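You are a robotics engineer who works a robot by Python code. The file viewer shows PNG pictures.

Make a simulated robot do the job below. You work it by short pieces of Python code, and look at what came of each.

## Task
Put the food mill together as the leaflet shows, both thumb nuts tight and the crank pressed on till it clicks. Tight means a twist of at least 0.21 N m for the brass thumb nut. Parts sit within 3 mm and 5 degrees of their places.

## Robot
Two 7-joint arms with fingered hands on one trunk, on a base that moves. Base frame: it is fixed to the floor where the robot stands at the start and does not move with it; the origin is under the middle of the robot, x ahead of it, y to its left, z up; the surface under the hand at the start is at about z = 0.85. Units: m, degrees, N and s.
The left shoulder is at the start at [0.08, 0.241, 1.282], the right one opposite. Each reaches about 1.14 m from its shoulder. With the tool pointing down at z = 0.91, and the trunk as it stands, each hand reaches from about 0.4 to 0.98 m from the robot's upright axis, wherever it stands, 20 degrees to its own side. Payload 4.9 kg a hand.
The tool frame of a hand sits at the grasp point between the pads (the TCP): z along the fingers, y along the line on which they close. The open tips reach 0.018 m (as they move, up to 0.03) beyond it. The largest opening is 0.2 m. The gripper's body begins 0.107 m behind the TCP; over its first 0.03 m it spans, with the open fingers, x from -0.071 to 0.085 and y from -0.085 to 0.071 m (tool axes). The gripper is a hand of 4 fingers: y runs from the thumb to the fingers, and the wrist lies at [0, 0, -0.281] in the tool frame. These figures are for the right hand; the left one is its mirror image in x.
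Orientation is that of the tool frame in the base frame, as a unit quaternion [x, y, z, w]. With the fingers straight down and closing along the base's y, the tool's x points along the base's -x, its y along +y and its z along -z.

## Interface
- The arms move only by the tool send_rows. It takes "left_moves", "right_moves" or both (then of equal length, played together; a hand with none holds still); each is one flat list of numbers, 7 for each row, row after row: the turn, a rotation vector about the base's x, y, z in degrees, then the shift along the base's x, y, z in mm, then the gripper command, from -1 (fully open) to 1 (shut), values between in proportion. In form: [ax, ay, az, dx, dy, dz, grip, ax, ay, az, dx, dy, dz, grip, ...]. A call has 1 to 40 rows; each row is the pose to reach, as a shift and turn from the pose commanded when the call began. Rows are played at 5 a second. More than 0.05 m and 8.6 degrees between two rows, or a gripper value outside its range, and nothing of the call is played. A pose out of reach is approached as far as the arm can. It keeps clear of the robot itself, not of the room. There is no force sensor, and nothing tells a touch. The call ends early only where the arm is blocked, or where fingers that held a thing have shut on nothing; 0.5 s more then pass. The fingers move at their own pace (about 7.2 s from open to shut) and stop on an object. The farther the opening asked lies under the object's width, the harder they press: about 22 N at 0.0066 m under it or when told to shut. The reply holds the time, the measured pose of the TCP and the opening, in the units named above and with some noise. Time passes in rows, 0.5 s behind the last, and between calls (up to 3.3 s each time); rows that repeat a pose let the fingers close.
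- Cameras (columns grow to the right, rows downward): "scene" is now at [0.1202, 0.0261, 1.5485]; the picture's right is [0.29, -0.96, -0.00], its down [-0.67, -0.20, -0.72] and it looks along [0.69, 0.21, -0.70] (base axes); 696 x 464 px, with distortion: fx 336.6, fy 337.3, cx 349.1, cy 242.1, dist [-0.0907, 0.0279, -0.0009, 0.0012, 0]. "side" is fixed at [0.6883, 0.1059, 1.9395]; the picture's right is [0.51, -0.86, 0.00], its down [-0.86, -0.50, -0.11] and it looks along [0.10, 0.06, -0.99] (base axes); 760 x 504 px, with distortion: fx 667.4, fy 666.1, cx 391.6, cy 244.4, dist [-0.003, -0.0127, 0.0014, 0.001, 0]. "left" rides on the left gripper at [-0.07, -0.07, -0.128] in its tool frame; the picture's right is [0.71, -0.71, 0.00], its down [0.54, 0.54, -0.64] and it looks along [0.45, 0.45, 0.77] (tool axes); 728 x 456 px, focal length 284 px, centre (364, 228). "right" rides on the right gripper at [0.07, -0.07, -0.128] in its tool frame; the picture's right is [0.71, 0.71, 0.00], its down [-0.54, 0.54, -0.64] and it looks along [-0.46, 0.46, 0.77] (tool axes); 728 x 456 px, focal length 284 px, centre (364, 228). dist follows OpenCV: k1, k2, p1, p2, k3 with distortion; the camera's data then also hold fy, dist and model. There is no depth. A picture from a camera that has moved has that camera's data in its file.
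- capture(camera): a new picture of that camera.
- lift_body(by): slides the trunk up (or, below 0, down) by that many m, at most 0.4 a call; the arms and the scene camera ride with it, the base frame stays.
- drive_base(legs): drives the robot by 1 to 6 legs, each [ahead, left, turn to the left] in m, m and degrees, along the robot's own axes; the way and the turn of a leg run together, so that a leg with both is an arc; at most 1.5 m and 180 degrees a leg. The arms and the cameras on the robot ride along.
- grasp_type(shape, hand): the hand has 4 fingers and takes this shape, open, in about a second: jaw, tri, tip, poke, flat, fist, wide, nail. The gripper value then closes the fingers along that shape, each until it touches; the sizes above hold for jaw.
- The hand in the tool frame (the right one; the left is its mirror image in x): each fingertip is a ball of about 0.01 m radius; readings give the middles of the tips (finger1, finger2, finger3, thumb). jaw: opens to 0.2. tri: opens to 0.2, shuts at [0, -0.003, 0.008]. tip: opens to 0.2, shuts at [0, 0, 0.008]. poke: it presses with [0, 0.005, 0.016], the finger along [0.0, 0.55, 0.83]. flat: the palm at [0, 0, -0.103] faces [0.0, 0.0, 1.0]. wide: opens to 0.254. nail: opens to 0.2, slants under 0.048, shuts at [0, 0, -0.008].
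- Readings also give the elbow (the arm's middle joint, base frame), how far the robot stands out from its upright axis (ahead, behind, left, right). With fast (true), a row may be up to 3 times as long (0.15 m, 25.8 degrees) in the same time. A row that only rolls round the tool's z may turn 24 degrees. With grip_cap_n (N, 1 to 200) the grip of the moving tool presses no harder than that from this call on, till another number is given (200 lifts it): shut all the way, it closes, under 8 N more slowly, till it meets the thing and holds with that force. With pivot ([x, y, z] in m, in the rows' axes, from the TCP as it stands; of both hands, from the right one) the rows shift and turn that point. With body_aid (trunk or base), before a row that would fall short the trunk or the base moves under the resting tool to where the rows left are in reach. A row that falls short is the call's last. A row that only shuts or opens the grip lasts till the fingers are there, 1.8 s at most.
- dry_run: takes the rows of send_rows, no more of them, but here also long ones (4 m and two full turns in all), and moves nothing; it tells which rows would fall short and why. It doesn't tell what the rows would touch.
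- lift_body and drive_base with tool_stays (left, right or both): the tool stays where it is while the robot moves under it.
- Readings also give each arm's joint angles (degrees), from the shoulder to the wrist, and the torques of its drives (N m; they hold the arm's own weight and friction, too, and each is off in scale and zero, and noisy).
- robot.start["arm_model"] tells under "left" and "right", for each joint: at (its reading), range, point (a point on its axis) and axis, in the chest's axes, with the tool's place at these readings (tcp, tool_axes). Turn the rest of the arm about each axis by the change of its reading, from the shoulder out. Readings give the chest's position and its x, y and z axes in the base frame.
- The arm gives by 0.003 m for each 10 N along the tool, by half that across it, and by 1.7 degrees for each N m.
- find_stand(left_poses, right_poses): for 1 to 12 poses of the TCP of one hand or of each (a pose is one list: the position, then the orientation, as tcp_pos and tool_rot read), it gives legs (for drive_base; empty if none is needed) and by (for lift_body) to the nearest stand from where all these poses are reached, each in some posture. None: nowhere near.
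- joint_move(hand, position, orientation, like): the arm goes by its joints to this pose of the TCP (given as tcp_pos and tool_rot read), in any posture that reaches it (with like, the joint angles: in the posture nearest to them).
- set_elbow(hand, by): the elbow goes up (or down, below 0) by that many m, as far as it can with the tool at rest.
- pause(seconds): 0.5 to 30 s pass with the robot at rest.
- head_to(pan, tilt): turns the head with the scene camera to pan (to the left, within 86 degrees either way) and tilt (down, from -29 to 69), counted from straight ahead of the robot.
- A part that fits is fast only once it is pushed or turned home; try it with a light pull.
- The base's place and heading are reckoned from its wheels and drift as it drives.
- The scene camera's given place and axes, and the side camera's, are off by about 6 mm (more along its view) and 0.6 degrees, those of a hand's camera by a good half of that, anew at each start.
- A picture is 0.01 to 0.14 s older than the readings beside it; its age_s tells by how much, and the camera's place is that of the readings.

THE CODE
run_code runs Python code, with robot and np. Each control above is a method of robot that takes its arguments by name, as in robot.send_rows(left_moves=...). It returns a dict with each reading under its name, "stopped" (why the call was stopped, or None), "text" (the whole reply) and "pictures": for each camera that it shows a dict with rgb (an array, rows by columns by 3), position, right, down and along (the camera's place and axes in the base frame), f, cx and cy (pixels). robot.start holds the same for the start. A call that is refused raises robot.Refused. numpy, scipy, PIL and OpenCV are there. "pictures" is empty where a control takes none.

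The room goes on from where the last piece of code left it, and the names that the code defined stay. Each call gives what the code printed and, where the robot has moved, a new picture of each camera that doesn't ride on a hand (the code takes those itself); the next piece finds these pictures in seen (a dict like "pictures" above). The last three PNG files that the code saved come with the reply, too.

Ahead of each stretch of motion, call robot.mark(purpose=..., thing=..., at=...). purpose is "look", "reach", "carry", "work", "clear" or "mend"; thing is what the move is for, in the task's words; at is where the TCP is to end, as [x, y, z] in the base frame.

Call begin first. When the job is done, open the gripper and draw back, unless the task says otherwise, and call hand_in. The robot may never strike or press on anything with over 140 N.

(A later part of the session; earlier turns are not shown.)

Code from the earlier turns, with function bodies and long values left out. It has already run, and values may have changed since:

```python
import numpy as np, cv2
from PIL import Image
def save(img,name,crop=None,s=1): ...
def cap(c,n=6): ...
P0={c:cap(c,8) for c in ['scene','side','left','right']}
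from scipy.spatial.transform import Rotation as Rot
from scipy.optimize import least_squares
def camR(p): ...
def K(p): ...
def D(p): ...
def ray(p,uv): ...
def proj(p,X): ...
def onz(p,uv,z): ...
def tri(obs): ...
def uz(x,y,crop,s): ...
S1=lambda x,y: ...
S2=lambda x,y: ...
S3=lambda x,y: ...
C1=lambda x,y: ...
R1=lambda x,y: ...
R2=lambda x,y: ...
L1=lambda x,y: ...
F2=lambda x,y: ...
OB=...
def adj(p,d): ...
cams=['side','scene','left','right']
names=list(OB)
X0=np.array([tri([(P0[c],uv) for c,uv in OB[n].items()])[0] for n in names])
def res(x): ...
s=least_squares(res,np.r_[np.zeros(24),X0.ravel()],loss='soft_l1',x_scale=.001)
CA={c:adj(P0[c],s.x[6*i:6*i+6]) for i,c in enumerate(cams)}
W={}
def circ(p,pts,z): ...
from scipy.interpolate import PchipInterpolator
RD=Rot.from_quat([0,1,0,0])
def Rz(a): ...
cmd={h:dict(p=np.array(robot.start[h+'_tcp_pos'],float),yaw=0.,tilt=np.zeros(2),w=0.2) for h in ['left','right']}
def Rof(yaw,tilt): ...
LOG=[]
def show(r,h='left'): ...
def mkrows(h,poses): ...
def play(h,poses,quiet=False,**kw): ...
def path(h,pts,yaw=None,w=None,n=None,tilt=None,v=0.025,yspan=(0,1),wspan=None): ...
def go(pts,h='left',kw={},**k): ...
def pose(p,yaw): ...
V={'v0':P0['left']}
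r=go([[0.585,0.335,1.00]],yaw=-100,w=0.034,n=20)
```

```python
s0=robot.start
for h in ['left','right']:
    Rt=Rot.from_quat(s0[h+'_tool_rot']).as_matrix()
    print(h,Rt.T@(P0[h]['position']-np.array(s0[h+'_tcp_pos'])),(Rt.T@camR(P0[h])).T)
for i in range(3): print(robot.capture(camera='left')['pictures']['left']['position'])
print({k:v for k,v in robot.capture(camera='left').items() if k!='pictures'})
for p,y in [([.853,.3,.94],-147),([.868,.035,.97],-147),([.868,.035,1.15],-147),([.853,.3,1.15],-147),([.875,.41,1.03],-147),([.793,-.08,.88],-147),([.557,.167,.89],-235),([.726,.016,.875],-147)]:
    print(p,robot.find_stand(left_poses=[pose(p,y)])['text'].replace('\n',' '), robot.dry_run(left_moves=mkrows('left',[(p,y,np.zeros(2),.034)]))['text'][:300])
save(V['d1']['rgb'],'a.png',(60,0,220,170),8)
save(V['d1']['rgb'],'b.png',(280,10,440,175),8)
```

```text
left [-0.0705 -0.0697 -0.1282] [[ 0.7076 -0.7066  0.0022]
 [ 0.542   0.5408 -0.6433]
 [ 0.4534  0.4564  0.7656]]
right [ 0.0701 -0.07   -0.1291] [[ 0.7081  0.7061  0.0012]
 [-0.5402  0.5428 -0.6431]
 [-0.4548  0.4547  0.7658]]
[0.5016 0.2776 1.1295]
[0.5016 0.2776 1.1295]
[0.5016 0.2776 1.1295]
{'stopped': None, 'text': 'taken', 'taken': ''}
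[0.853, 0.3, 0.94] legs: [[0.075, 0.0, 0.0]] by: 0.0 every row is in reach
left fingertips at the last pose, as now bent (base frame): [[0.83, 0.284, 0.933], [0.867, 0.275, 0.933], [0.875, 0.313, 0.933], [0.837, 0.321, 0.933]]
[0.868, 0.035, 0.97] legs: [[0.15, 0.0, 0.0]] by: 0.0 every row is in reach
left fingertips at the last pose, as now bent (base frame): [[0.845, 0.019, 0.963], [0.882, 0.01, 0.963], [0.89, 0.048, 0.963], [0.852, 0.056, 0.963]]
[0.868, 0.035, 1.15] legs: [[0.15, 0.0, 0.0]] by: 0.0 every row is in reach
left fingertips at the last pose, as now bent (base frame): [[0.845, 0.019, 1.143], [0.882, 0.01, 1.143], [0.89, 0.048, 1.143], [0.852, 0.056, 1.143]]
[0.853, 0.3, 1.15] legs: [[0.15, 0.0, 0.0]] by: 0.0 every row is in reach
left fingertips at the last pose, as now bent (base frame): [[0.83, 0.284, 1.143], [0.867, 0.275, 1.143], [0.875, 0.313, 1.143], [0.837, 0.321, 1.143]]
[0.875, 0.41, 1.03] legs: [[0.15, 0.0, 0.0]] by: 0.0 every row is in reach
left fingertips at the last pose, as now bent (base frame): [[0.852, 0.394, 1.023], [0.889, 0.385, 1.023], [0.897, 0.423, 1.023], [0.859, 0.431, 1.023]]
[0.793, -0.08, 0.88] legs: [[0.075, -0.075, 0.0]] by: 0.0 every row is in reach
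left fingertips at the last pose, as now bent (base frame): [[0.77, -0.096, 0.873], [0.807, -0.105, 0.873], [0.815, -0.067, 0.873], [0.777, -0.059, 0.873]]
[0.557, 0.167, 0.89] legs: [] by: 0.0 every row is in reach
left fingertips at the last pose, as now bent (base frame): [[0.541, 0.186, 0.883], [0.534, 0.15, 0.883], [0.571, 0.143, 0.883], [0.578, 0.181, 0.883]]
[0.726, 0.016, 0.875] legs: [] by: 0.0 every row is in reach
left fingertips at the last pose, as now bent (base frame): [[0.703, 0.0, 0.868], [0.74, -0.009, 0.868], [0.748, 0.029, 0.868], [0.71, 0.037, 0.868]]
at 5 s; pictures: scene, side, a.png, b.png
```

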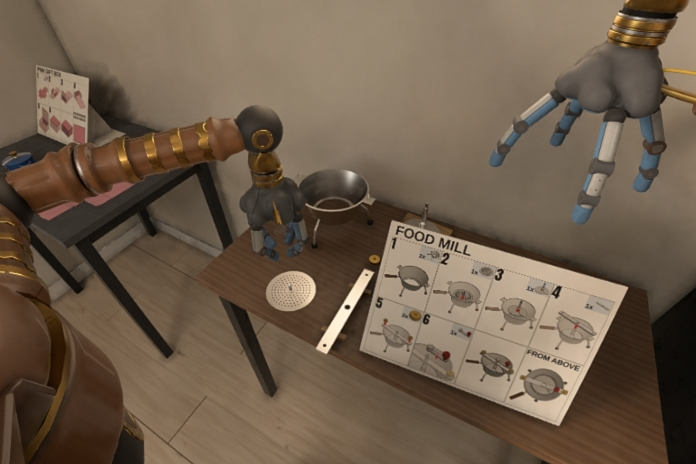

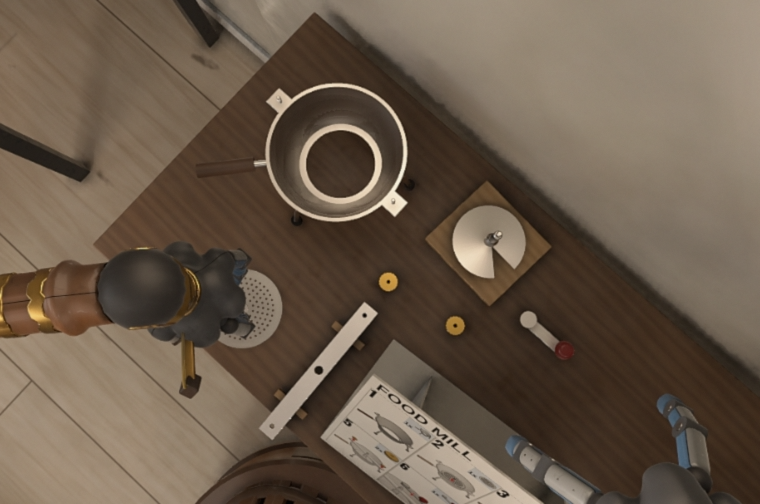

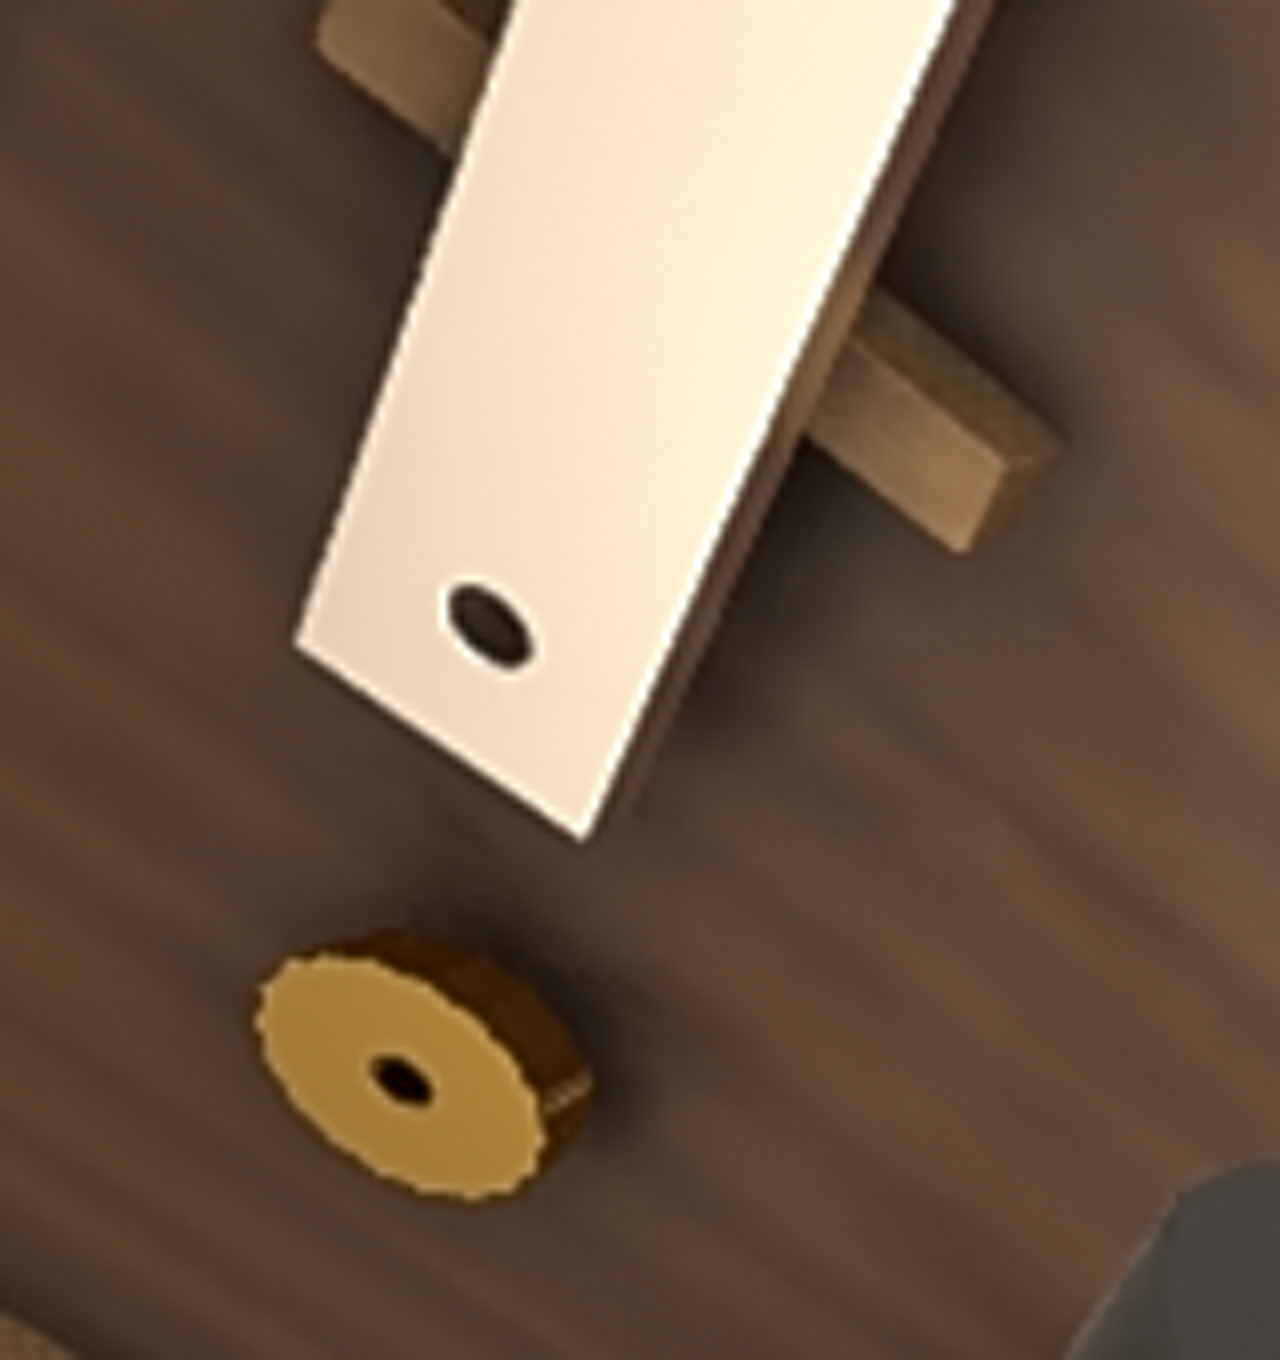

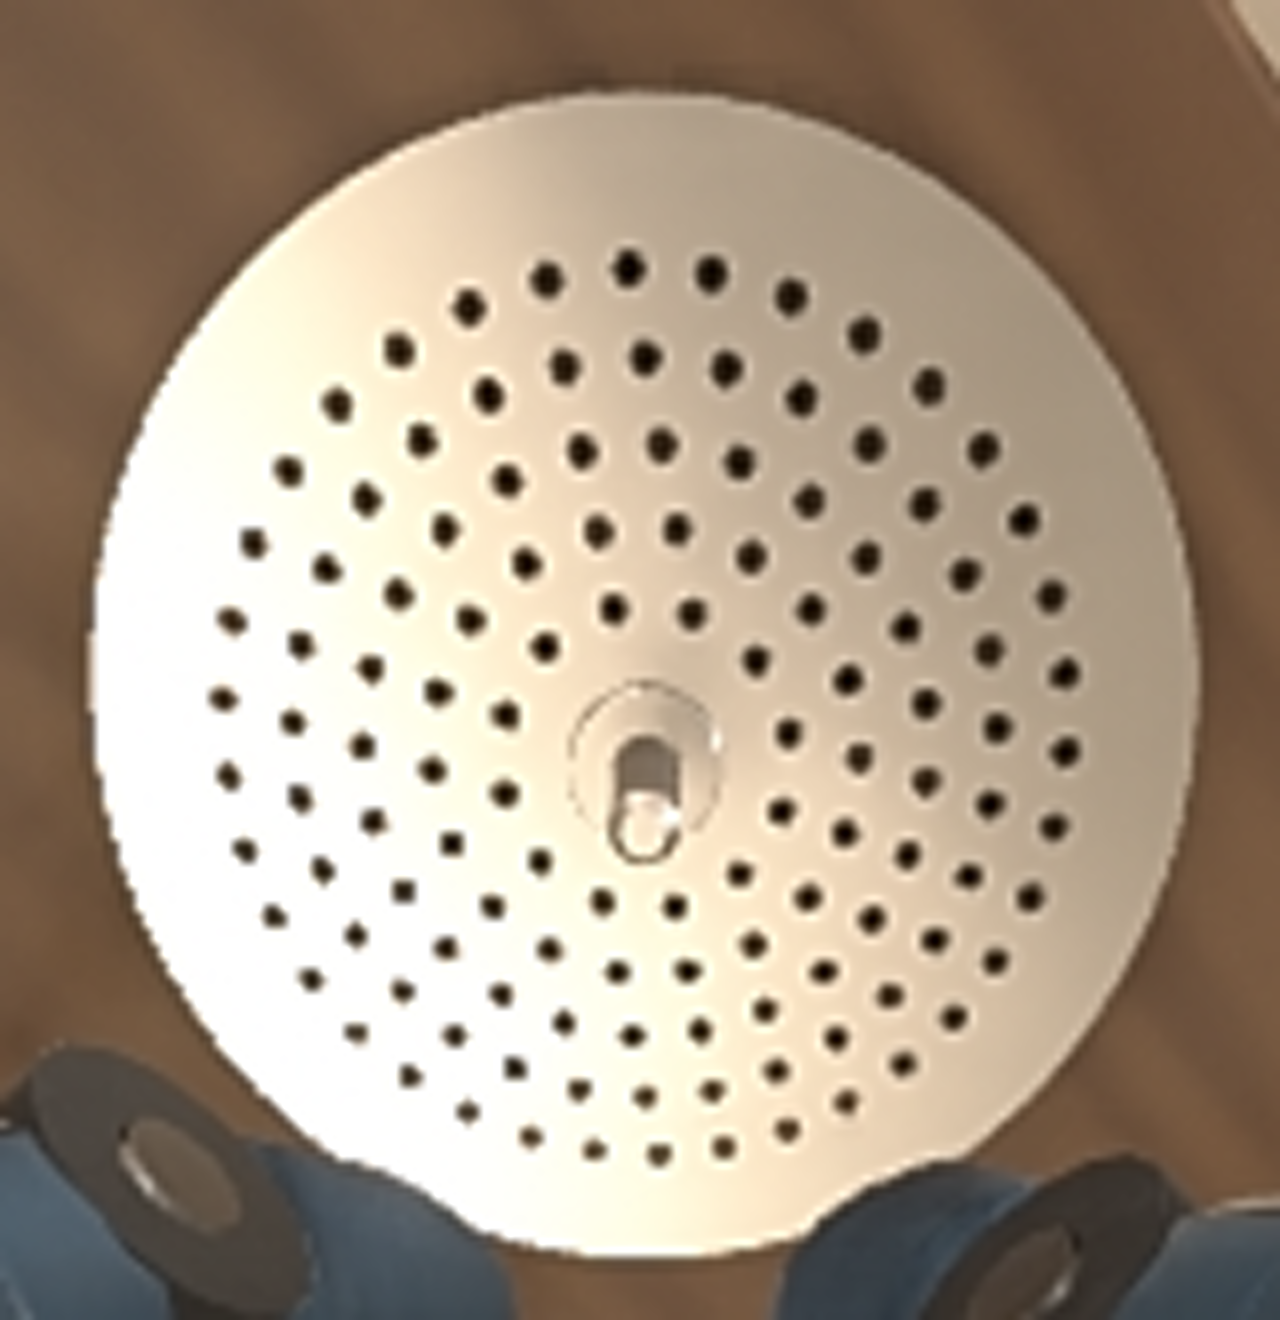

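```python
c40,s40=np.cos(np.radians(40)),np.sin(np.radians(40));h2=np.sqrt(.5)
RCT={'left':np.array([[h2,-h2,0],[h2*c40,h2*c40,-s40],[h2*s40,h2*s40,c40]]).T,'right':np.array([[h2,h2,0],[-h2*c40,h2*c40,-s40],[-h2*s40,h2*s40,c40]]).T}
CAMT={'left':np.array([-.07,-.07,-.1284]),'right':np.array([.07,-.07,-.1284])}
def toolof(p,h='left'):
    Rt=camR(p)@RCT[h].T; return p['position']-Rt@CAMT[h],Rt
def rep(p,h='left'):
    t,Rt=toolof(p,h); print('tool(cam)',t,'err mm',np.round((t-cmd[h]['p'])*1e3,2),'deg',np.round((Rot.from_matrix(Rt)*Rof(cmd[h]['yaw'],cmd[h]['tilt']).inv()).as_rotvec(degrees=True),2))
print(toolof(V['v0'])); rep(V['d1'])
r=go([[0.5785,0.3255,0.918]],yaw=-147,w=0.028,n=9)
V['d2']=cap('left'); rep(V['d2']); save(V['d2']['rgb'],'a.png',None,2)
```

```text
(array([0.6692, 0.4289, 1.1784]), array([[-1.    ,  0.0007, -0.0009],
       [ 0.0007,  1.    ,  0.    ],
       [ 0.0009,  0.    , -1.    ]]))
tool(cam) [0.5826 0.3342 1.001 ] err mm [-2.39 -0.81  0.96] deg [-0.04  0.07 -0.07]
t 7.3 stop None cmd [0.5785 0.3255 0.918 ] -147.0 err mm [-1.2 -1.6  0.5] deg [-0.07  0.22 -0.01] w 0.0293
  tips [[-24.3, 0.5, 7.7], [-0.6, 23.6, 7.7], [23.6, -0.5, 7.2], [0.0, -23.8, 7.7]] 
  q [66.2, 84.2, -97.0, 119.5, 81.5, -86.8, -3.2] tau [3.9, 40.01, 18.39, 4.59, -0.12, -0.19, 0.54] elbow [0.2955, 0.6306, 1.2297] chest [0.0069, 0.0006, 1.283]
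tool(cam) [0.5781 0.3241 0.9192] err mm [-0.42 -1.39  1.21] deg [-0.04  0.12  0.05]
at 7 s; pictures: scene, side, a.png
```

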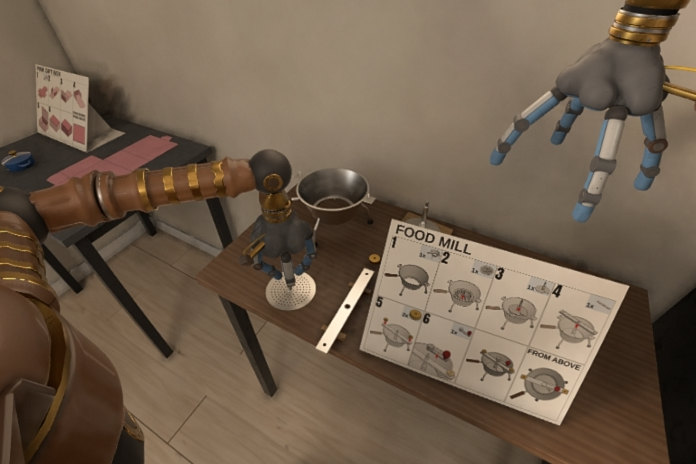

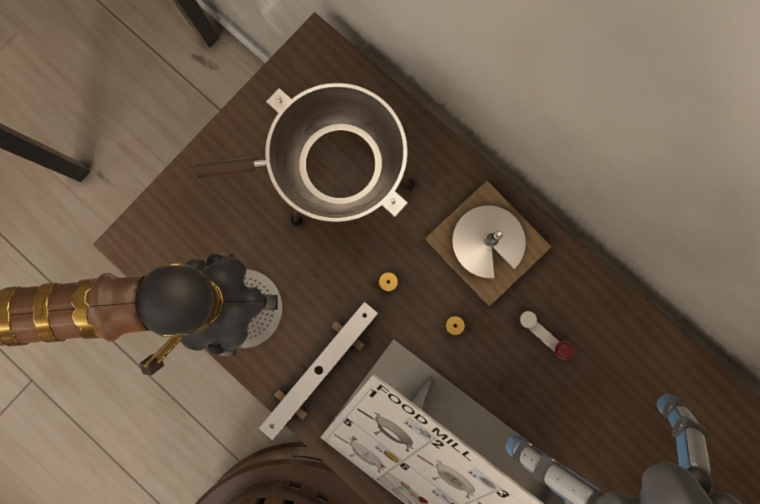

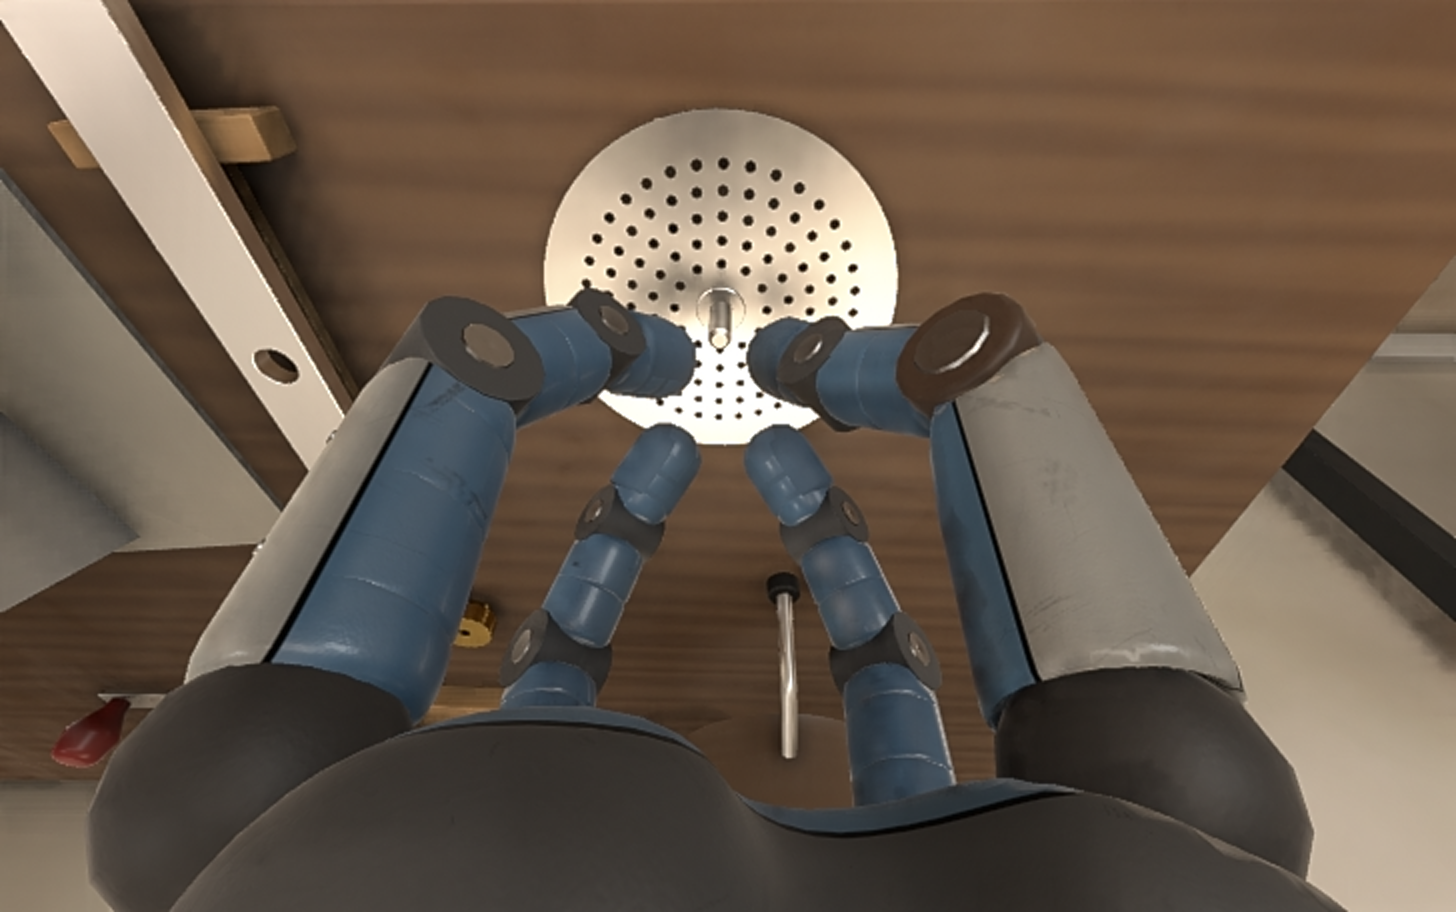

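```python
from scipy import ndimage as ndi
def gray(p): return p['rgb'].astype(float).mean(2)
def blobs(p,box,k=9,thr=.35,amin=1,amax=60):
    g=gray(p); bg=cv2.morphologyEx(g,cv2.MORPH_CLOSE,cv2.getStructuringElement(cv2.MORPH_ELLIPSE,(k,k)))
    d=(bg-g)/np.maximum(bg,1); m=(d>thr)&(bg>95); mm=np.zeros_like(m); x0,y0,x1,y1=box; mm[y0:y1,x0:x1]=m[y0:y1,x0:x1]
    lab,n=ndi.label(mm);out=[]
    for i in range(1,n+1):
        a=lab==i
        if amin<=a.sum()<=amax:
            a=ndi.binary_dilation(a); w=np.clip(d-.12,0,None)*a; y,x=ndi.center_of_mass(w); out.append((x,y))
    return np.array(out)
B={'v0':blobs(V['v0'],(420,25,505,115),7),'d1':blobs(V['d1'],(300,38,420,160)),'d2':blobs(V['d2'],(285,75,435,215),11),'side':blobs(P0['side'],(208,274,278,343),5,.2)}
for k in B:
    p=CA['side'] if k=='side' else V[k]
    X=np.array([onz(p,u,.855)[:2] for u in B[k]]); print(k,len(X),X.mean(0))
X=np.array([onz(V['d1'],u,.855)[:2] for u in B['d1']]);c=np.median(X,0)*0+X.mean(0);rr=np.linalg.norm(X-c,axis=1);an=np.degrees(np.arctan2(*(X-c).T[::-1]))
print(np.round(np.sort(rr)*1e3,1)); print(np.sort(an[(rr>.02)&(rr<.028)]),np.sort(an[(rr<.02)]))
```

```text
v0 123 [0.5766 0.3251]
d1 125 [0.5706 0.3215]
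d2 105 [0.5668 0.324 ]
side 122 [0.5771 0.3249]
[ 1.2  8.6  9.3  9.6 10.6 16.5 16.6 16.6 16.6 16.7 16.7 16.8 16.9 16.9
 16.9 17.  17.  24.4 24.5 24.5 24.6 24.6 24.6 24.6 24.6 24.7 24.7 24.7
 24.7 24.8 24.8 24.8 24.8 24.9 24.9 32.3 32.3 32.3 32.4 32.4 32.4 32.5
 32.5 32.5 32.5 32.5 32.6 32.6 32.6 32.7 32.7 32.7 32.7 32.7 32.7 32.7
 32.7 32.7 32.7 40.1 40.1 40.2 40.2 40.2 40.2 40.3 40.3 40.3 40.3 40.4
 40.4 40.4 40.5 40.5 40.5 40.5 40.5 40.6 40.6 40.6 40.6 40.6 40.6 40.6
 40.6 40.7 40.7 40.7 40.7 48.  48.  48.1 48.1 48.1 48.1 48.1 48.1 48.2
 48.2 48.2 48.3 48.3 48.3 48.3 48.4 48.4 48.4 48.4 48.4 48.4 48.4 48.4
 48.4 48.5 48.5 48.5 48.5 48.5 48.5 48.5 48.5 48.5 48.6 48.6 48.6]
[-173.4571 -153.5968 -133.8348 -113.9168  -93.8715  -73.8721  -53.9477
  -34.0116  -13.7447    6.031    26.5627   46.6711   66.8738   86.9582
  106.9747  126.8977  146.8584  166.7493] [-163.5389 -133.7185 -104.0351  -96.2438  -74.2523  -44.2837  -14.0836
   16.0711   16.1115   16.4797   31.658    46.9521   52.1035   77.0381
  107.1007  137.0468  166.8012]
at 7 s; pictures: none, as the robot has not moved
```

```python
KK=np.concatenate([[k]*(12+6*k) for k in range(5)]); AA=np.concatenate([np.arange(12+6*k)*2*np.pi/(12+6*k) for k in range(5)])
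def holes(c,ph,r0=.017,dr=.008,tilt=(0,0)):
    rr=r0+dr*KK; L=np.c_[rr*np.cos(AA+ph),rr*np.sin(AA+ph),0*rr]
    return Rot.from_rotvec([tilt[0],tilt[1],0]).apply(L)+c
from scipy.spatial import cKDTree
def match(p,b,c0,ph0):
    x=np.r_[c0,ph0,0,0]
    for it,th in enumerate([4,3,2,1.2,.8,.6]):
        U=proj(p,holes(x[:3],x[3],tilt=x[4:]));d,i=cKDTree(U).query(b);ok=d<th
        x=least_squares(lambda x:(proj(p,holes(x[:3],x[3],tilt=x[4:]))[i[ok]]-b[ok]).ravel(),x,loss='soft_l1',f_scale=.3).x
    return x,i[ok],b[ok],d[ok].mean()
HM={}
for k,uv in [('v0',L1(561,610)),('d1',uz(645,765,(280,10),8)),('d2',F2(720,307)),('side',S3(370,375))]:
    p=CA['side'] if k=='side' else V[k]
    x,i,b,e=match(p,B[k],onz(p,uv,.855),np.radians(-13.5));HM[k]=(i,b);print(k,x[:3],np.degrees(x[3:]),len(i),e)
def tool_est(p,r,h='left'):
    t,Rt=toolof(p,h); t2=np.array(r[h+'_tcp_pos']);R2=Rot.from_quat(r[h+'_tool_rot'])
    return (t+t2)/2,Rot.concatenate([Rot.from_matrix(Rt),R2]).mean().as_matrix()
TP={'v0':tool_est(V['v0'],robot.start),'d1':tool_est(V['d1'],LOG[0][2]),'d2':tool_est(V['d2'],LOG[1][2])}
def handcam(t,Rt,m,h='left',d=None):
    if d is not None: t=t+d[:3];Rt=Rot.from_rotvec(d[3:]).as_matrix()@Rt
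    Rc=Rt@Rot.from_rotvec(m[3:6]).as_matrix()@RCT[h]
    return dict(position=t+Rt@(CAMT[h]+m[:3]),right=Rc[:,0],down=Rc[:,1],along=Rc[:,2],f=284.4,cx=363.5,cy=227.5)
D1=lambda x,y:uz(x,y,(60,0),8)
for n in OB:
    if 'left' in OB[n]: OB[n]['v0']=OB[n].pop('left')
OB['nut1']['d1']=D1(401,1080);OB['barF']['d1']=D1(490,626);OB['barc1']['d1']=D1(584,843);OB['barc2']['d1']=D1(293,643)
OB['pint']['d1']=uz(643,828,(280,10),8);OB['pint']['d2']=F2(720,339);OB['barM']['d2']=F2(276,366);OB['nut1']['d2']=F2(465,632)
OB['studR']['d1']=F2(103,654)
OB.pop('pinb',None)
def BA(verbose=True):
    global MNT,CA,W,DISC,VC
    vs=list(TP);fc=['side','scene','right'];names=list(OB);nv=len(vs)
    def unpack(x):
        cs={c:adj(P0[c],x[6*i:6*i+6]) for i,c in enumerate(fc)};m=x[18:24]
        for j,v in enumerate(vs): cs[v]=handcam(*TP[v],m,d=x[30+6*j:36+6*j])
        return cs,m,x[24:30],x[30+6*nv:].reshape(-1,3)
    byc={}
    for j,n in enumerate(names):
        for c,uv in OB[n].items(): byc.setdefault(c,[]).append((j,uv))
    def res(x):
        cs,m,dk,X=unpack(x);r=[]
        for i in range(4):
            k=1 if i<2 else .6
            r+=[x[6*i:6*i+3]/(.005*k),x[6*i+3:6*i+6]/(np.radians(.5)*k)]
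        for j in range(nv): r+=[x[30+6*j:33+6*j]/.00035,x[33+6*j:36+6*j]/np.radians(.07)]
        for k,(i,b) in HM.items(): r.append(((proj(cs[k],holes(dk[:3],dk[3],dk[4],dk[5]))[i]-b)/.25).ravel())
        for c,l in byc.items(): r.append(((proj(cs[c],X[[j for j,_ in l]])-np.array([u for _,u in l]))/.35).ravel())
        return np.concatenate(r)
    x=np.r_[np.zeros(24),.575,.324,.855,np.radians(-13.5),.017,.008,np.zeros(6*nv)]
    cs=unpack(np.r_[x,np.zeros(3)])[0]
    x=np.r_[x,np.array([tri([(cs[c],uv) for c,uv in OB[n].items()])[0] for n in names]).ravel()]
    s=least_squares(res,x,loss='soft_l1',f_scale=1.5,x_scale=.001)
    VC,MNT,DISC,X=unpack(s.x);W=dict(zip(names,X));sd=np.sqrt(np.diag(np.linalg.inv(s.jac.T@s.jac)))
    print('mount',MNT,sd[18:24],'\ndisc',DISC,sd[24:30],'cost',s.cost);print(s.x[:18].reshape(3,6))
    print({v:np.round(s.x[30+6*j:33+6*j]*1e3,1).tolist() for j,v in enumerate(vs)})
    if verbose:
        for n in (names if verbose is True else verbose): print(n,W[n],{c:np.round(proj(VC[c],W[n])-uv,1).tolist() for c,uv in OB[n].items()})
BA()
```

```text
v0 [0.5754 0.3248 0.8515] [-13.5514  -0.4703  -0.0134] 120 0.0852202574479301
d1 [0.5713 0.322  0.8514] [-13.5255  -0.1284   0.2251] 120 0.06739419786483142
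d2 [0.5716 0.3223 0.8519] [-13.511    0.0959   0.1257] 82 0.06551283609628158
side [0.577  0.3249 0.8545] [-13.3772   0.3259  -0.533 ] 120 0.09796856691564647
mount [ 0.0013 -0.0009 -0.0013 -0.0032  0.0001 -0.003 ] [0.0007 0.0006 0.0022 0.0016 0.0015 0.0029] 
disc [ 0.5724  0.3238  0.8529 -0.2327  0.017   0.008 ] [0.0004 0.0004 0.0025 0.0029 0.     0.    ] cost 59.40360129448272
[[-0.0032 -0.0008  0.0001 -0.0011  0.0079 -0.0005]
 [-0.0095  0.0018 -0.002  -0.0041  0.0076  0.0024]
 [ 0.0009 -0.0013 -0.0007 -0.0054  0.009  -0.0006]]
{'v0': [-0.1, -0.1, -0.0], 'd1': [0.4, -0.1, 0.1], 'd2': [-0.2, 0.2, -0.1]}
nut1 [0.7289 0.1413 0.8663] {'side': [0.1, -0.2], 'scene': [0.1, -0.0], 'right': [0.0, 0.1], 'd1': [0.2, -0.0], 'd2': [-0.3, -0.0]}
nut2 [0.7223 0.0139 0.866 ] {'side': [0.0, -0.0], 'right': [0.0, -0.0]}
hub [ 0.7893 -0.0815  0.8696] {'side': [0.0, -0.0], 'right': [0.0, -0.0]}
knob [ 0.7751 -0.1503  0.8927] {'side': [0.1, -0.0], 'right': [0.1, -0.0]}
blk1 [0.9532 0.0862 0.8659] {'side': [-0.1, 0.1], 'right': [-0.4, -0.1], 'scene': [-0.4, -0.3]}
blk2 [0.8187 0.1258 0.8634] {'side': [-0.0, 0.0], 'right': [-0.1, 0.0]}
blk3 [ 0.7758 -0.0184  0.8649] {'side': [-0.1, 0.1], 'right': [-0.2, 0.1]}
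blk4 [ 0.9113 -0.0575  0.8671] {'side': [-0.2, -0.0], 'right': [-0.1, 0.2], 'scene': [0.6, 0.3]}
bl_hi [0.8163 0.0003 0.894 ] {'side': [-0.1, 0.1], 'right': [-0.2, 0.1]}
bl_lo [ 0.848  -0.0236  0.8695] {'side': [0.1, -0.0], 'right': [0.1, -0.0]}
sp_top [0.8651 0.0345 0.9805] {'side': [0.2, 0.0], 'right': [0.1, -0.3], 'scene': [-0.4, -0.3]}
footA [0.7402 0.323  0.8537] {'side': [0.1, -0.1], 'right': [0.3, 0.1], 'scene': [0.0, 0.2]}
footB [0.8856 0.1927 0.8542] {'side': [-0.1, -0.0], 'right': [0.0, 0.2], 'scene': [0.3, 0.3]}
earR1 [0.8371 0.171  0.9858] {'side': [-0.0, -0.1], 'right': [0.1, 0.0], 'scene': [0.2, 0.1]}
earR2 [0.8094 0.1759 0.986 ] {'side': [0.2, 0.0], 'right': [0.1, -0.1], 'scene': [-0.4, -0.1]}
studR [0.8268 0.1898 1.004 ] {'side': [-0.2, -0.0], 'right': [-0.3, -0.3], 'scene': [-0.3, -0.0], 'd1': [-0.1, 0.0]}
studL [0.8726 0.4091 1.0032] {'side': [-0.3, -0.0], 'right': [-0.0, -0.3], 'scene': [0.8, -0.3]}
barF [0.6634 0.1467 0.8721] {'side': [0.2, -0.1], 'scene': [-0.0, 0.1], 'right': [0.2, 0.1], 'd1': [0.0, -0.0]}
barM [0.5525 0.1653 0.8723] {'side': [-0.0, 0.0], 'scene': [0.1, -0.0], 'd2': [0.0, -0.0]}
barN [0.4415 0.1841 0.872 ] {'side': [-0.0, -0.1], 'scene': [0.1, -0.0], 'right': [0.1, -0.1]}
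barc1 [0.682  0.1577 0.8719] {'side': [0.1, 0.0], 'scene': [-0.1, -0.1], 'd1': [0.0, -0.0]}
barc2 [0.6772 0.13   0.8719] {'side': [-0.1, -0.1], 'scene': [-0.0, 0.2], 'd1': [-0.0, 0.0]}
barc3 [0.4275 0.1999 0.8709] {'side': [0.0, 0.0], 'scene': [-0.0, -0.0]}
barc4 [0.4233 0.1721 0.8717] {'side': [-0.0, -0.0], 'scene': [0.0, 0.0]}
pint [0.5723 0.3238 0.8758] {'side': [-0.2, -1.0], 'scene': [0.2, -0.0], 'v0': [0.0, 0.1], 'd1': [0.1, 0.2], 'd2': [-0.3, -0.2]}
leafTL [0.6107 0.0912 1.1186] {'side': [-0.0, 0.1], 'scene': [-0.0, 0.1], 'right': [-0.1, 0.1]}
leafBL [0.4616 0.1096 0.8551] {'side': [0.1, 0.0], 'scene': [-0.1, -0.0]}
tabc [0.5361 0.5929 0.8456] {'side': [-0.2, -0.3], 'scene': [-0.1, 0.0], 'v0': [0.5, -0.3]}
hend [0.7218 0.4616 0.984 ] {'side': [-0.1, 0.1], 'scene': [-0.3, -0.1], 'v0': [0.0, -0.2]}
at 7 s; pictures: none, as the robot has not moved
```

```python
def overlay(p,curves,name,crop,s,cols=None):
    x0,y0,x1,y1=crop;a=cv2.resize(np.ascontiguousarray(p['rgb'][y0:y1,x0:x1]),None,fx=s,fy=s,interpolation=cv2.INTER_CUBIC)
    for j,U in enumerate(curves):
        col=[(0,255,0),(255,0,0),(0,200,255),(255,0,255)][j%4] if cols is None else cols[j]
        for u in np.atleast_2d(U):
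            cv2.circle(a,(int(round((u[0]-x0+.5)*s-.5)),int(round((u[1]-y0+.5)*s-.5))),2,col,-1)
    Image.fromarray(a).save(name)
TH=np.linspace(0,2*np.pi,48,endpoint=False)
def sph(c,X,rad):
    d=X-c['position'];d/=np.linalg.norm(d);a=np.cross(d,[.3,.5,.1]);a/=np.linalg.norm(a);b=np.cross(d,a)
    return proj(c,X+rad*(np.outer(np.cos(TH),a)+np.outer(np.sin(TH),b)))
def ring(c,rad,th=TH): return np.array(c)+rad*np.c_[np.cos(th),np.sin(th),0*th]
ct=handcam(np.zeros(3),np.eye(3),MNT)
overlay(V['d2'],[sph(ct,np.array([x*.024,y*.024,.0078]),.01) for x,y in [(-1,0),(0,1),(1,0),(0,-1)]],'a.png',(295,140,430,265),10)
```

```text
at 7 s; pictures: a.png
```

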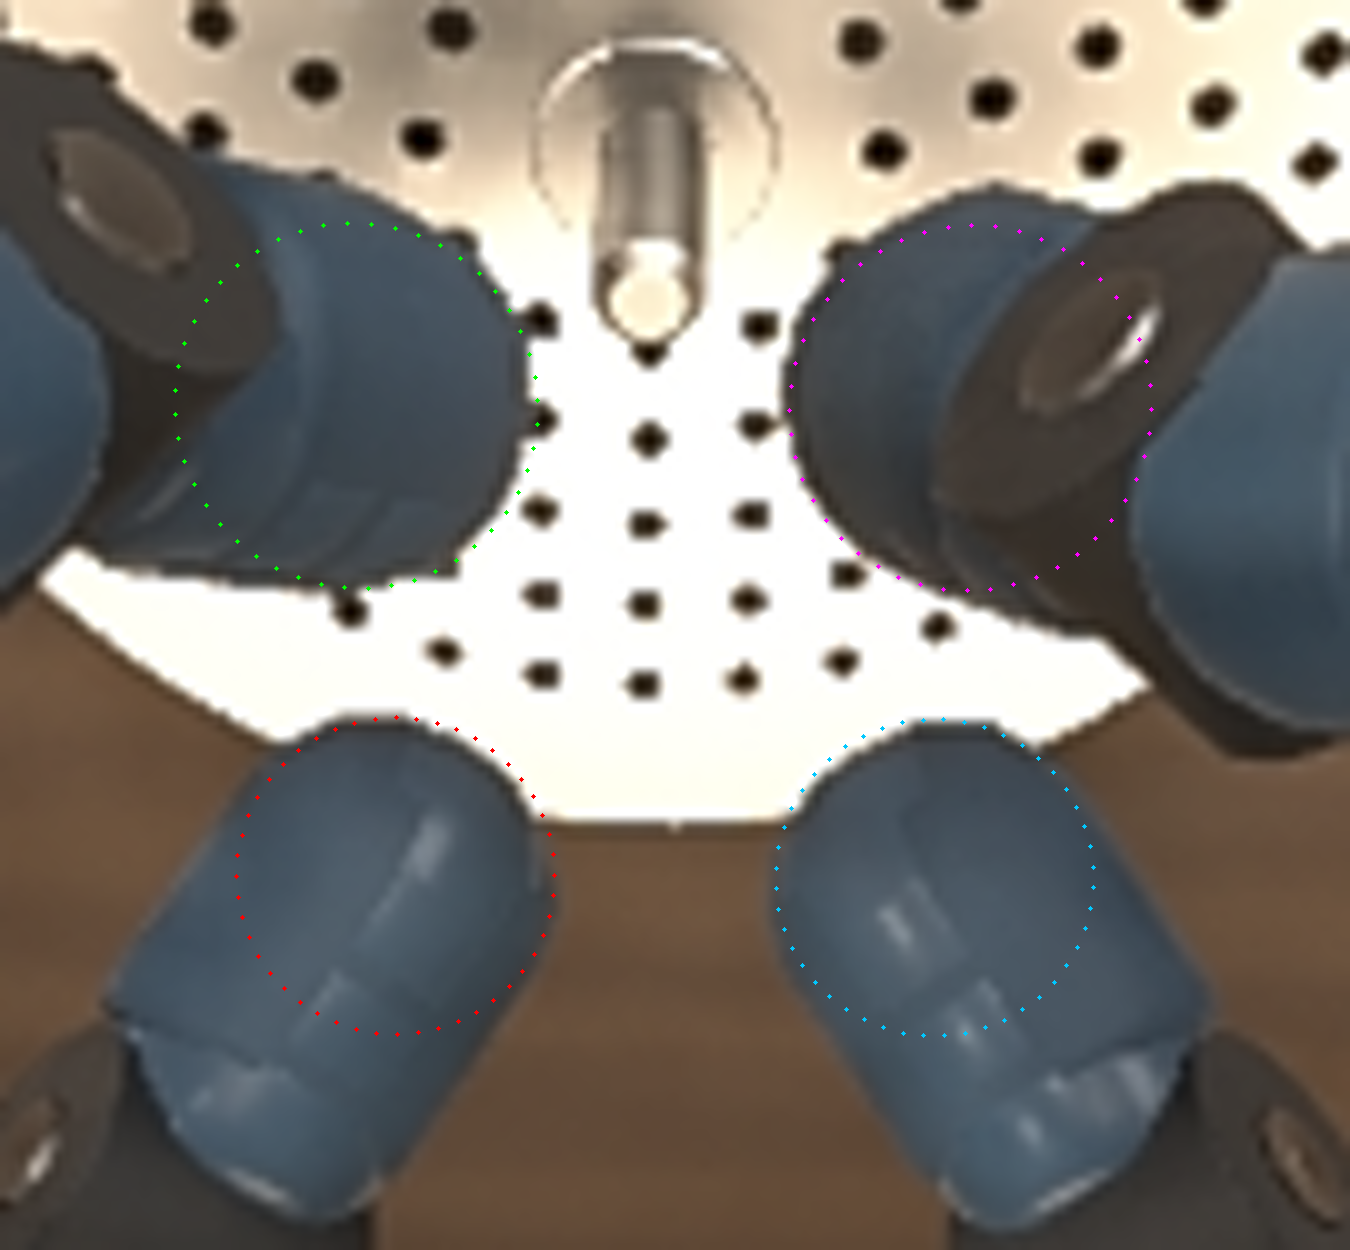

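```python
UV_TIP=proj(ct,[0,0,.0078])+np.array([-.4,0])
cmd['left']['p']=cmd['left']['p']+np.array([-.0014,-.0013,.0009])
def look(name,r,h='left',n=4):
    V[name]=cap(h,n); T[name]=tool_est(V[name],r,h); CM[name]=dict(cmd[h]); rep(V[name],h); return V[name]
T=dict(TP);CM={}
robot.mark(purpose='reach',thing='sieve disc',at=[0.5724,0.3238,0.875])
pp=path('left',[[0.5728,0.324,0.897],[0.5724,0.3238,0.875]],w=0.024,n=6)
pp+=[(pp[-1][0],-147,np.zeros(2),0.0)]*2
r=play('left',pp)
look('d3',r); save(V['d3']['rgb'],'a.png',(220,70,500,300),4)
```

```text
t 10.2 stop None cmd [0.5724 0.3238 0.875 ] -147.0 err mm [ 0.3 -0.1 -0.9] deg [-0.1   0.33  0.1 ] w 0.002
  tips [[-10.2, 0.4, 7.7], [0.1, 10.1, 7.8], [10.6, 0.3, 8.1], [0.1, -11.3, 8.0]] 
  q [66.6, 81.0, -100.9, 118.7, 76.9, -84.9, -3.3] tau [4.74, 40.36, 17.92, 5.55, -0.09, -0.2, 0.37] elbow [0.2932, 0.6295, 1.2023] chest [0.007, 0.0008, 1.2829]
tool(cam) [0.5734 0.3243 0.8744] err mm [ 1.05  0.51 -0.61] deg [-0.08  0.32  0.09]
at 10 s; pictures: scene, side, a.png
```

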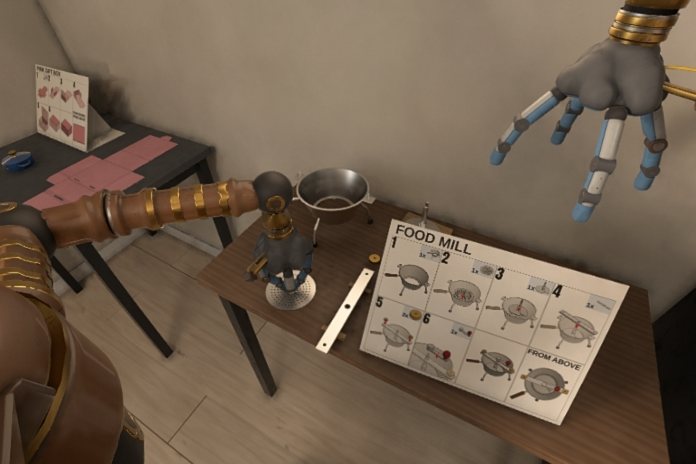

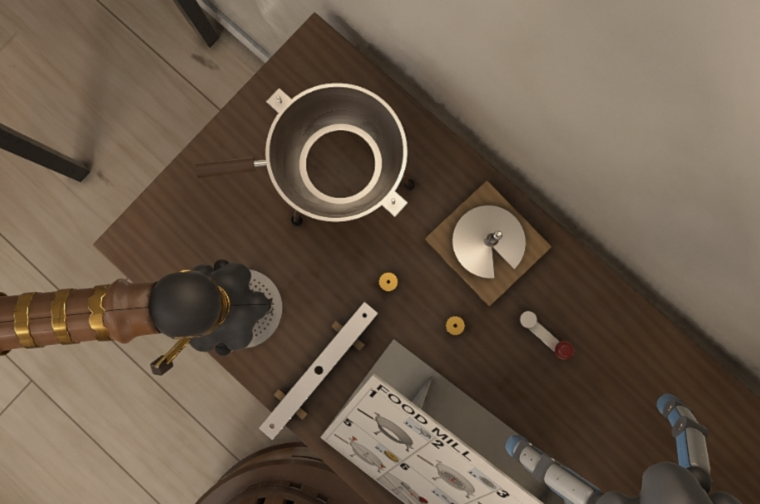

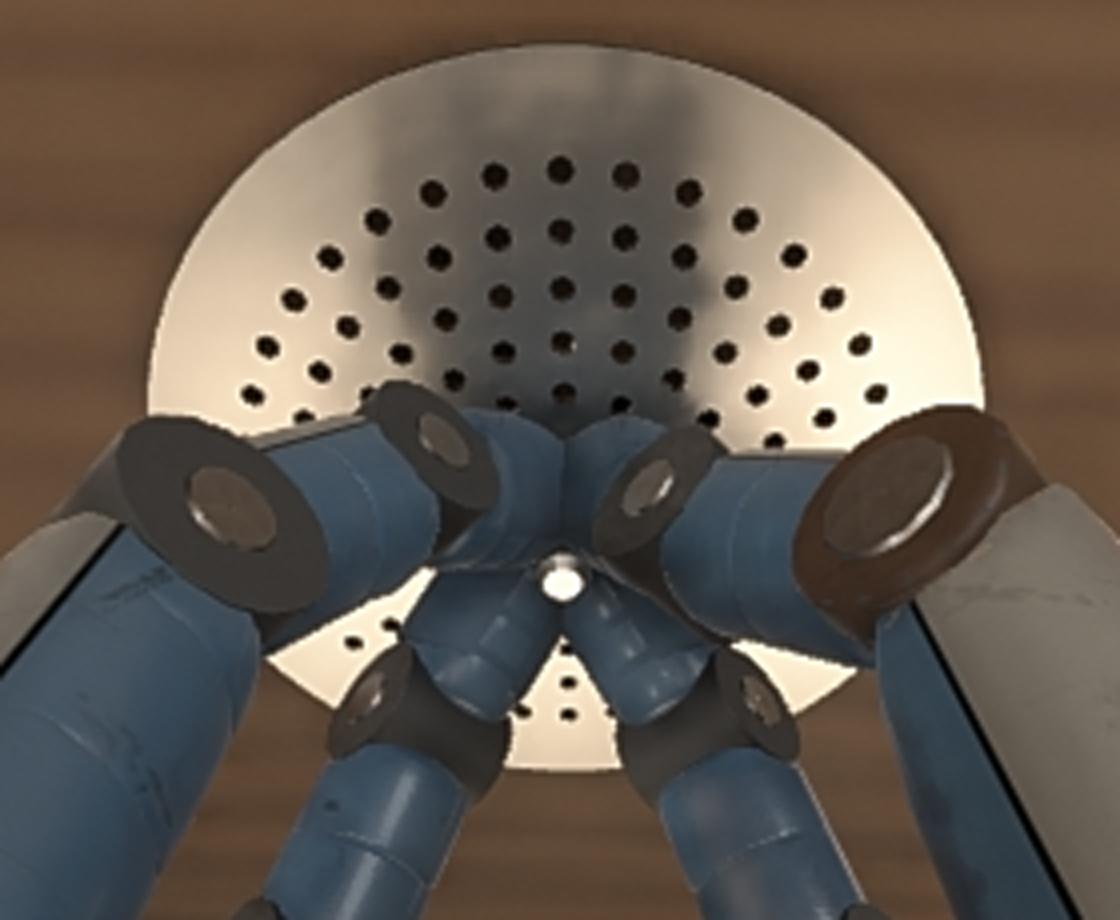

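```python
def blobs(p,box,k=9,thr=.35,amin=1,amax=60,bmin=95):
    g=gray(p); bg=cv2.morphologyEx(g,cv2.MORPH_CLOSE,cv2.getStructuringElement(cv2.MORPH_ELLIPSE,(k,k)))
    d=(bg-g)/np.maximum(bg,1); m=(d>thr)&(bg>bmin); mm=np.zeros_like(m); x0,y0,x1,y1=box; mm[y0:y1,x0:x1]=m[y0:y1,x0:x1]
    lab,n=ndi.label(mm);out=[]
    for i in range(1,n+1):
        a=lab==i
        if amin<=a.sum()<=amax:
            a=ndi.binary_dilation(a); w=np.clip(d-.12,0,None)*a; y,x=ndi.center_of_mass(w); out.append((x,y))
    return np.array(out)
def hc(name): return handcam(*T[name],MNT)
def discpose(name,c0,ph=-13.5):
    b=blobs(V[name],(265,60,460,260),11,bmin=45,amin=4)
    x,i,bb,e=match(hc(name),b,np.array(c0),np.radians(ph)); print('disc',x[:3],'rel tcp mm',np.round((x[:3]-T[name][0])*1e3,1),np.degrees(x[3:]),len(i),round(e,2)); return x
x=discpose('d3',DISC[:3])
robot.mark(purpose='carry',thing='sieve disc',at=[0.8497,0.2995,0.934])
r=go([[0.574,0.3238,0.90]],n=4)
look('d4',r); save(V['d4']['rgb'],'a.png',(220,70,500,300),3)
x=discpose('d4',T['d4'][0]+x[:3]-T['d3'][0])
```

```text
disc [0.5724 0.3239 0.8529] rel tcp mm [ -0.6  -0.1 -21.3] [-11.3233   0.1526   0.1753] 50 0.1
t 11.5 stop None cmd [0.574  0.3238 0.9   ] -147.0 err mm [ 0.5 -0.1 -0.8] deg [-0.07  0.22  0.1 ] w 0.002
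  tips [[-10.2, 0.4, 7.7], [0.1, 10.1, 7.8], [10.6, 0.3, 8.1], [0.1, -11.3, 8.0]] 
  q [66.4, 82.9, -98.7, 119.5, 79.5, -85.9, -3.0] tau [4.74, 39.84, 17.98, 5.44, 0.01, -0.07, 0.32] elbow [0.2936, 0.6312, 1.2212] chest [0.007, 0.0007, 1.2829]
tool(cam) [0.5731 0.3227 0.8997] err mm [-0.89 -1.07 -0.27] deg [-0.05  0.29  0.07]
disc [0.5732 0.3231 0.8782] rel tcp mm [ -0.6  -0.1 -21.3] [-11.3165   0.2538   0.1639] 50 0.11
at 11 s; pictures: scene, side, a.png
```

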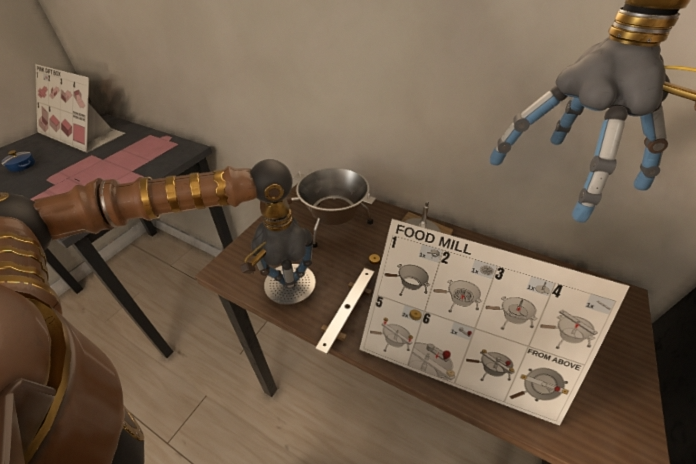

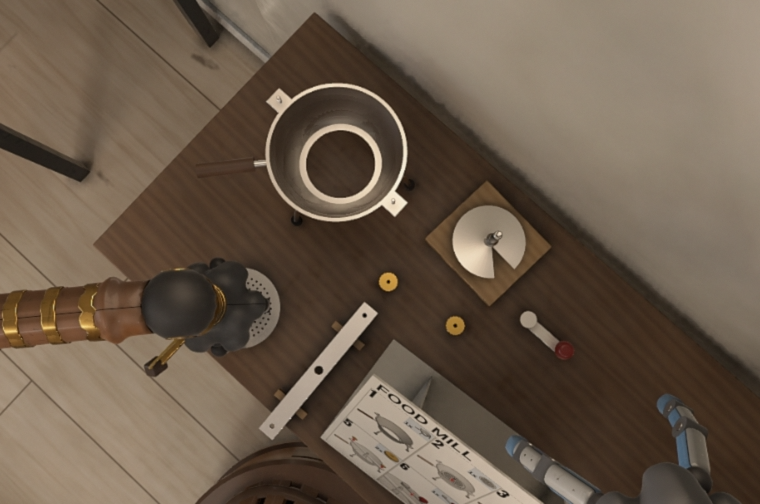

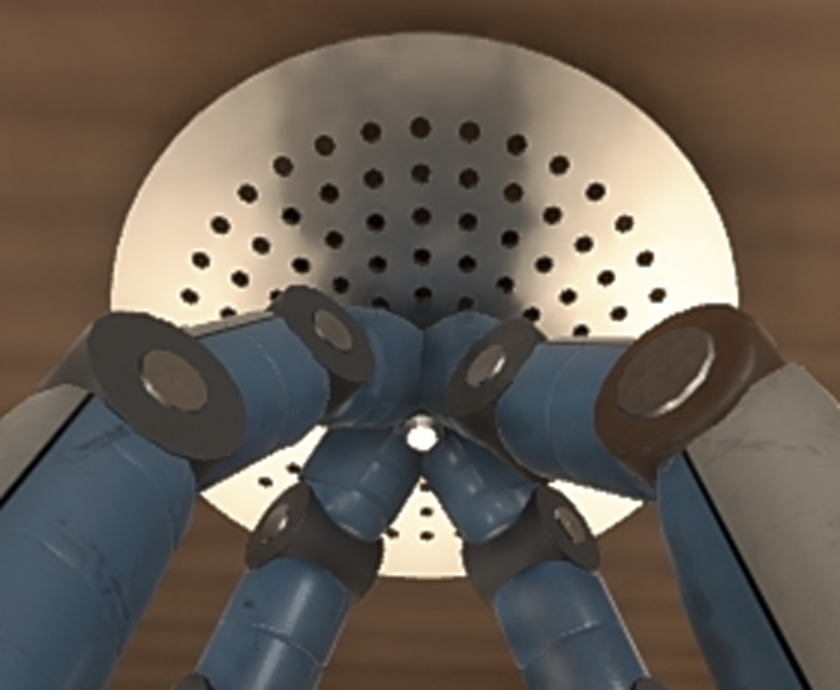

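```python
r=go([[0.60,0.321,0.99],[0.68,0.313,1.055],[0.79,0.303,1.06],[0.850,0.2995,1.04]],n=16)
look('d5',r); save(V['d5']['rgb'],'a.png',None,2)
x=discpose('d5',T['d5'][0]+[-.0006,0,-.0213],-11.3)
```

```text
t 15.2 stop None cmd [0.85   0.2995 1.04  ] -147.0 err mm [ 1.2 -1.4 -1.5] deg [-0.07  0.22 -0.01] w 0.002
  tips [[-10.2, 0.4, 7.7], [0.1, 10.1, 7.8], [10.6, 0.3, 8.1], [0.1, -11.3, 8.0]] 
  q [35.8, 92.4, -87.4, 65.8, 91.0, -93.2, -26.9] tau [5.97, 59.4, 17.22, 2.42, 0.01, -0.13, 0.34] elbow [0.4674, 0.4694, 1.2995] chest [0.0076, 0.0006, 1.2797]
tool(cam) [0.8529 0.2986 1.0404] err mm [ 2.89 -0.94  0.45] deg [-0.03  0.1  -0.06]
disc [0.8516 0.2983 1.0184] rel tcp mm [ -0.5  -0.1 -21.1] [-11.0839   0.1275  -0.1534] 41 0.17
at 15 s; pictures: scene, side, a.png
```

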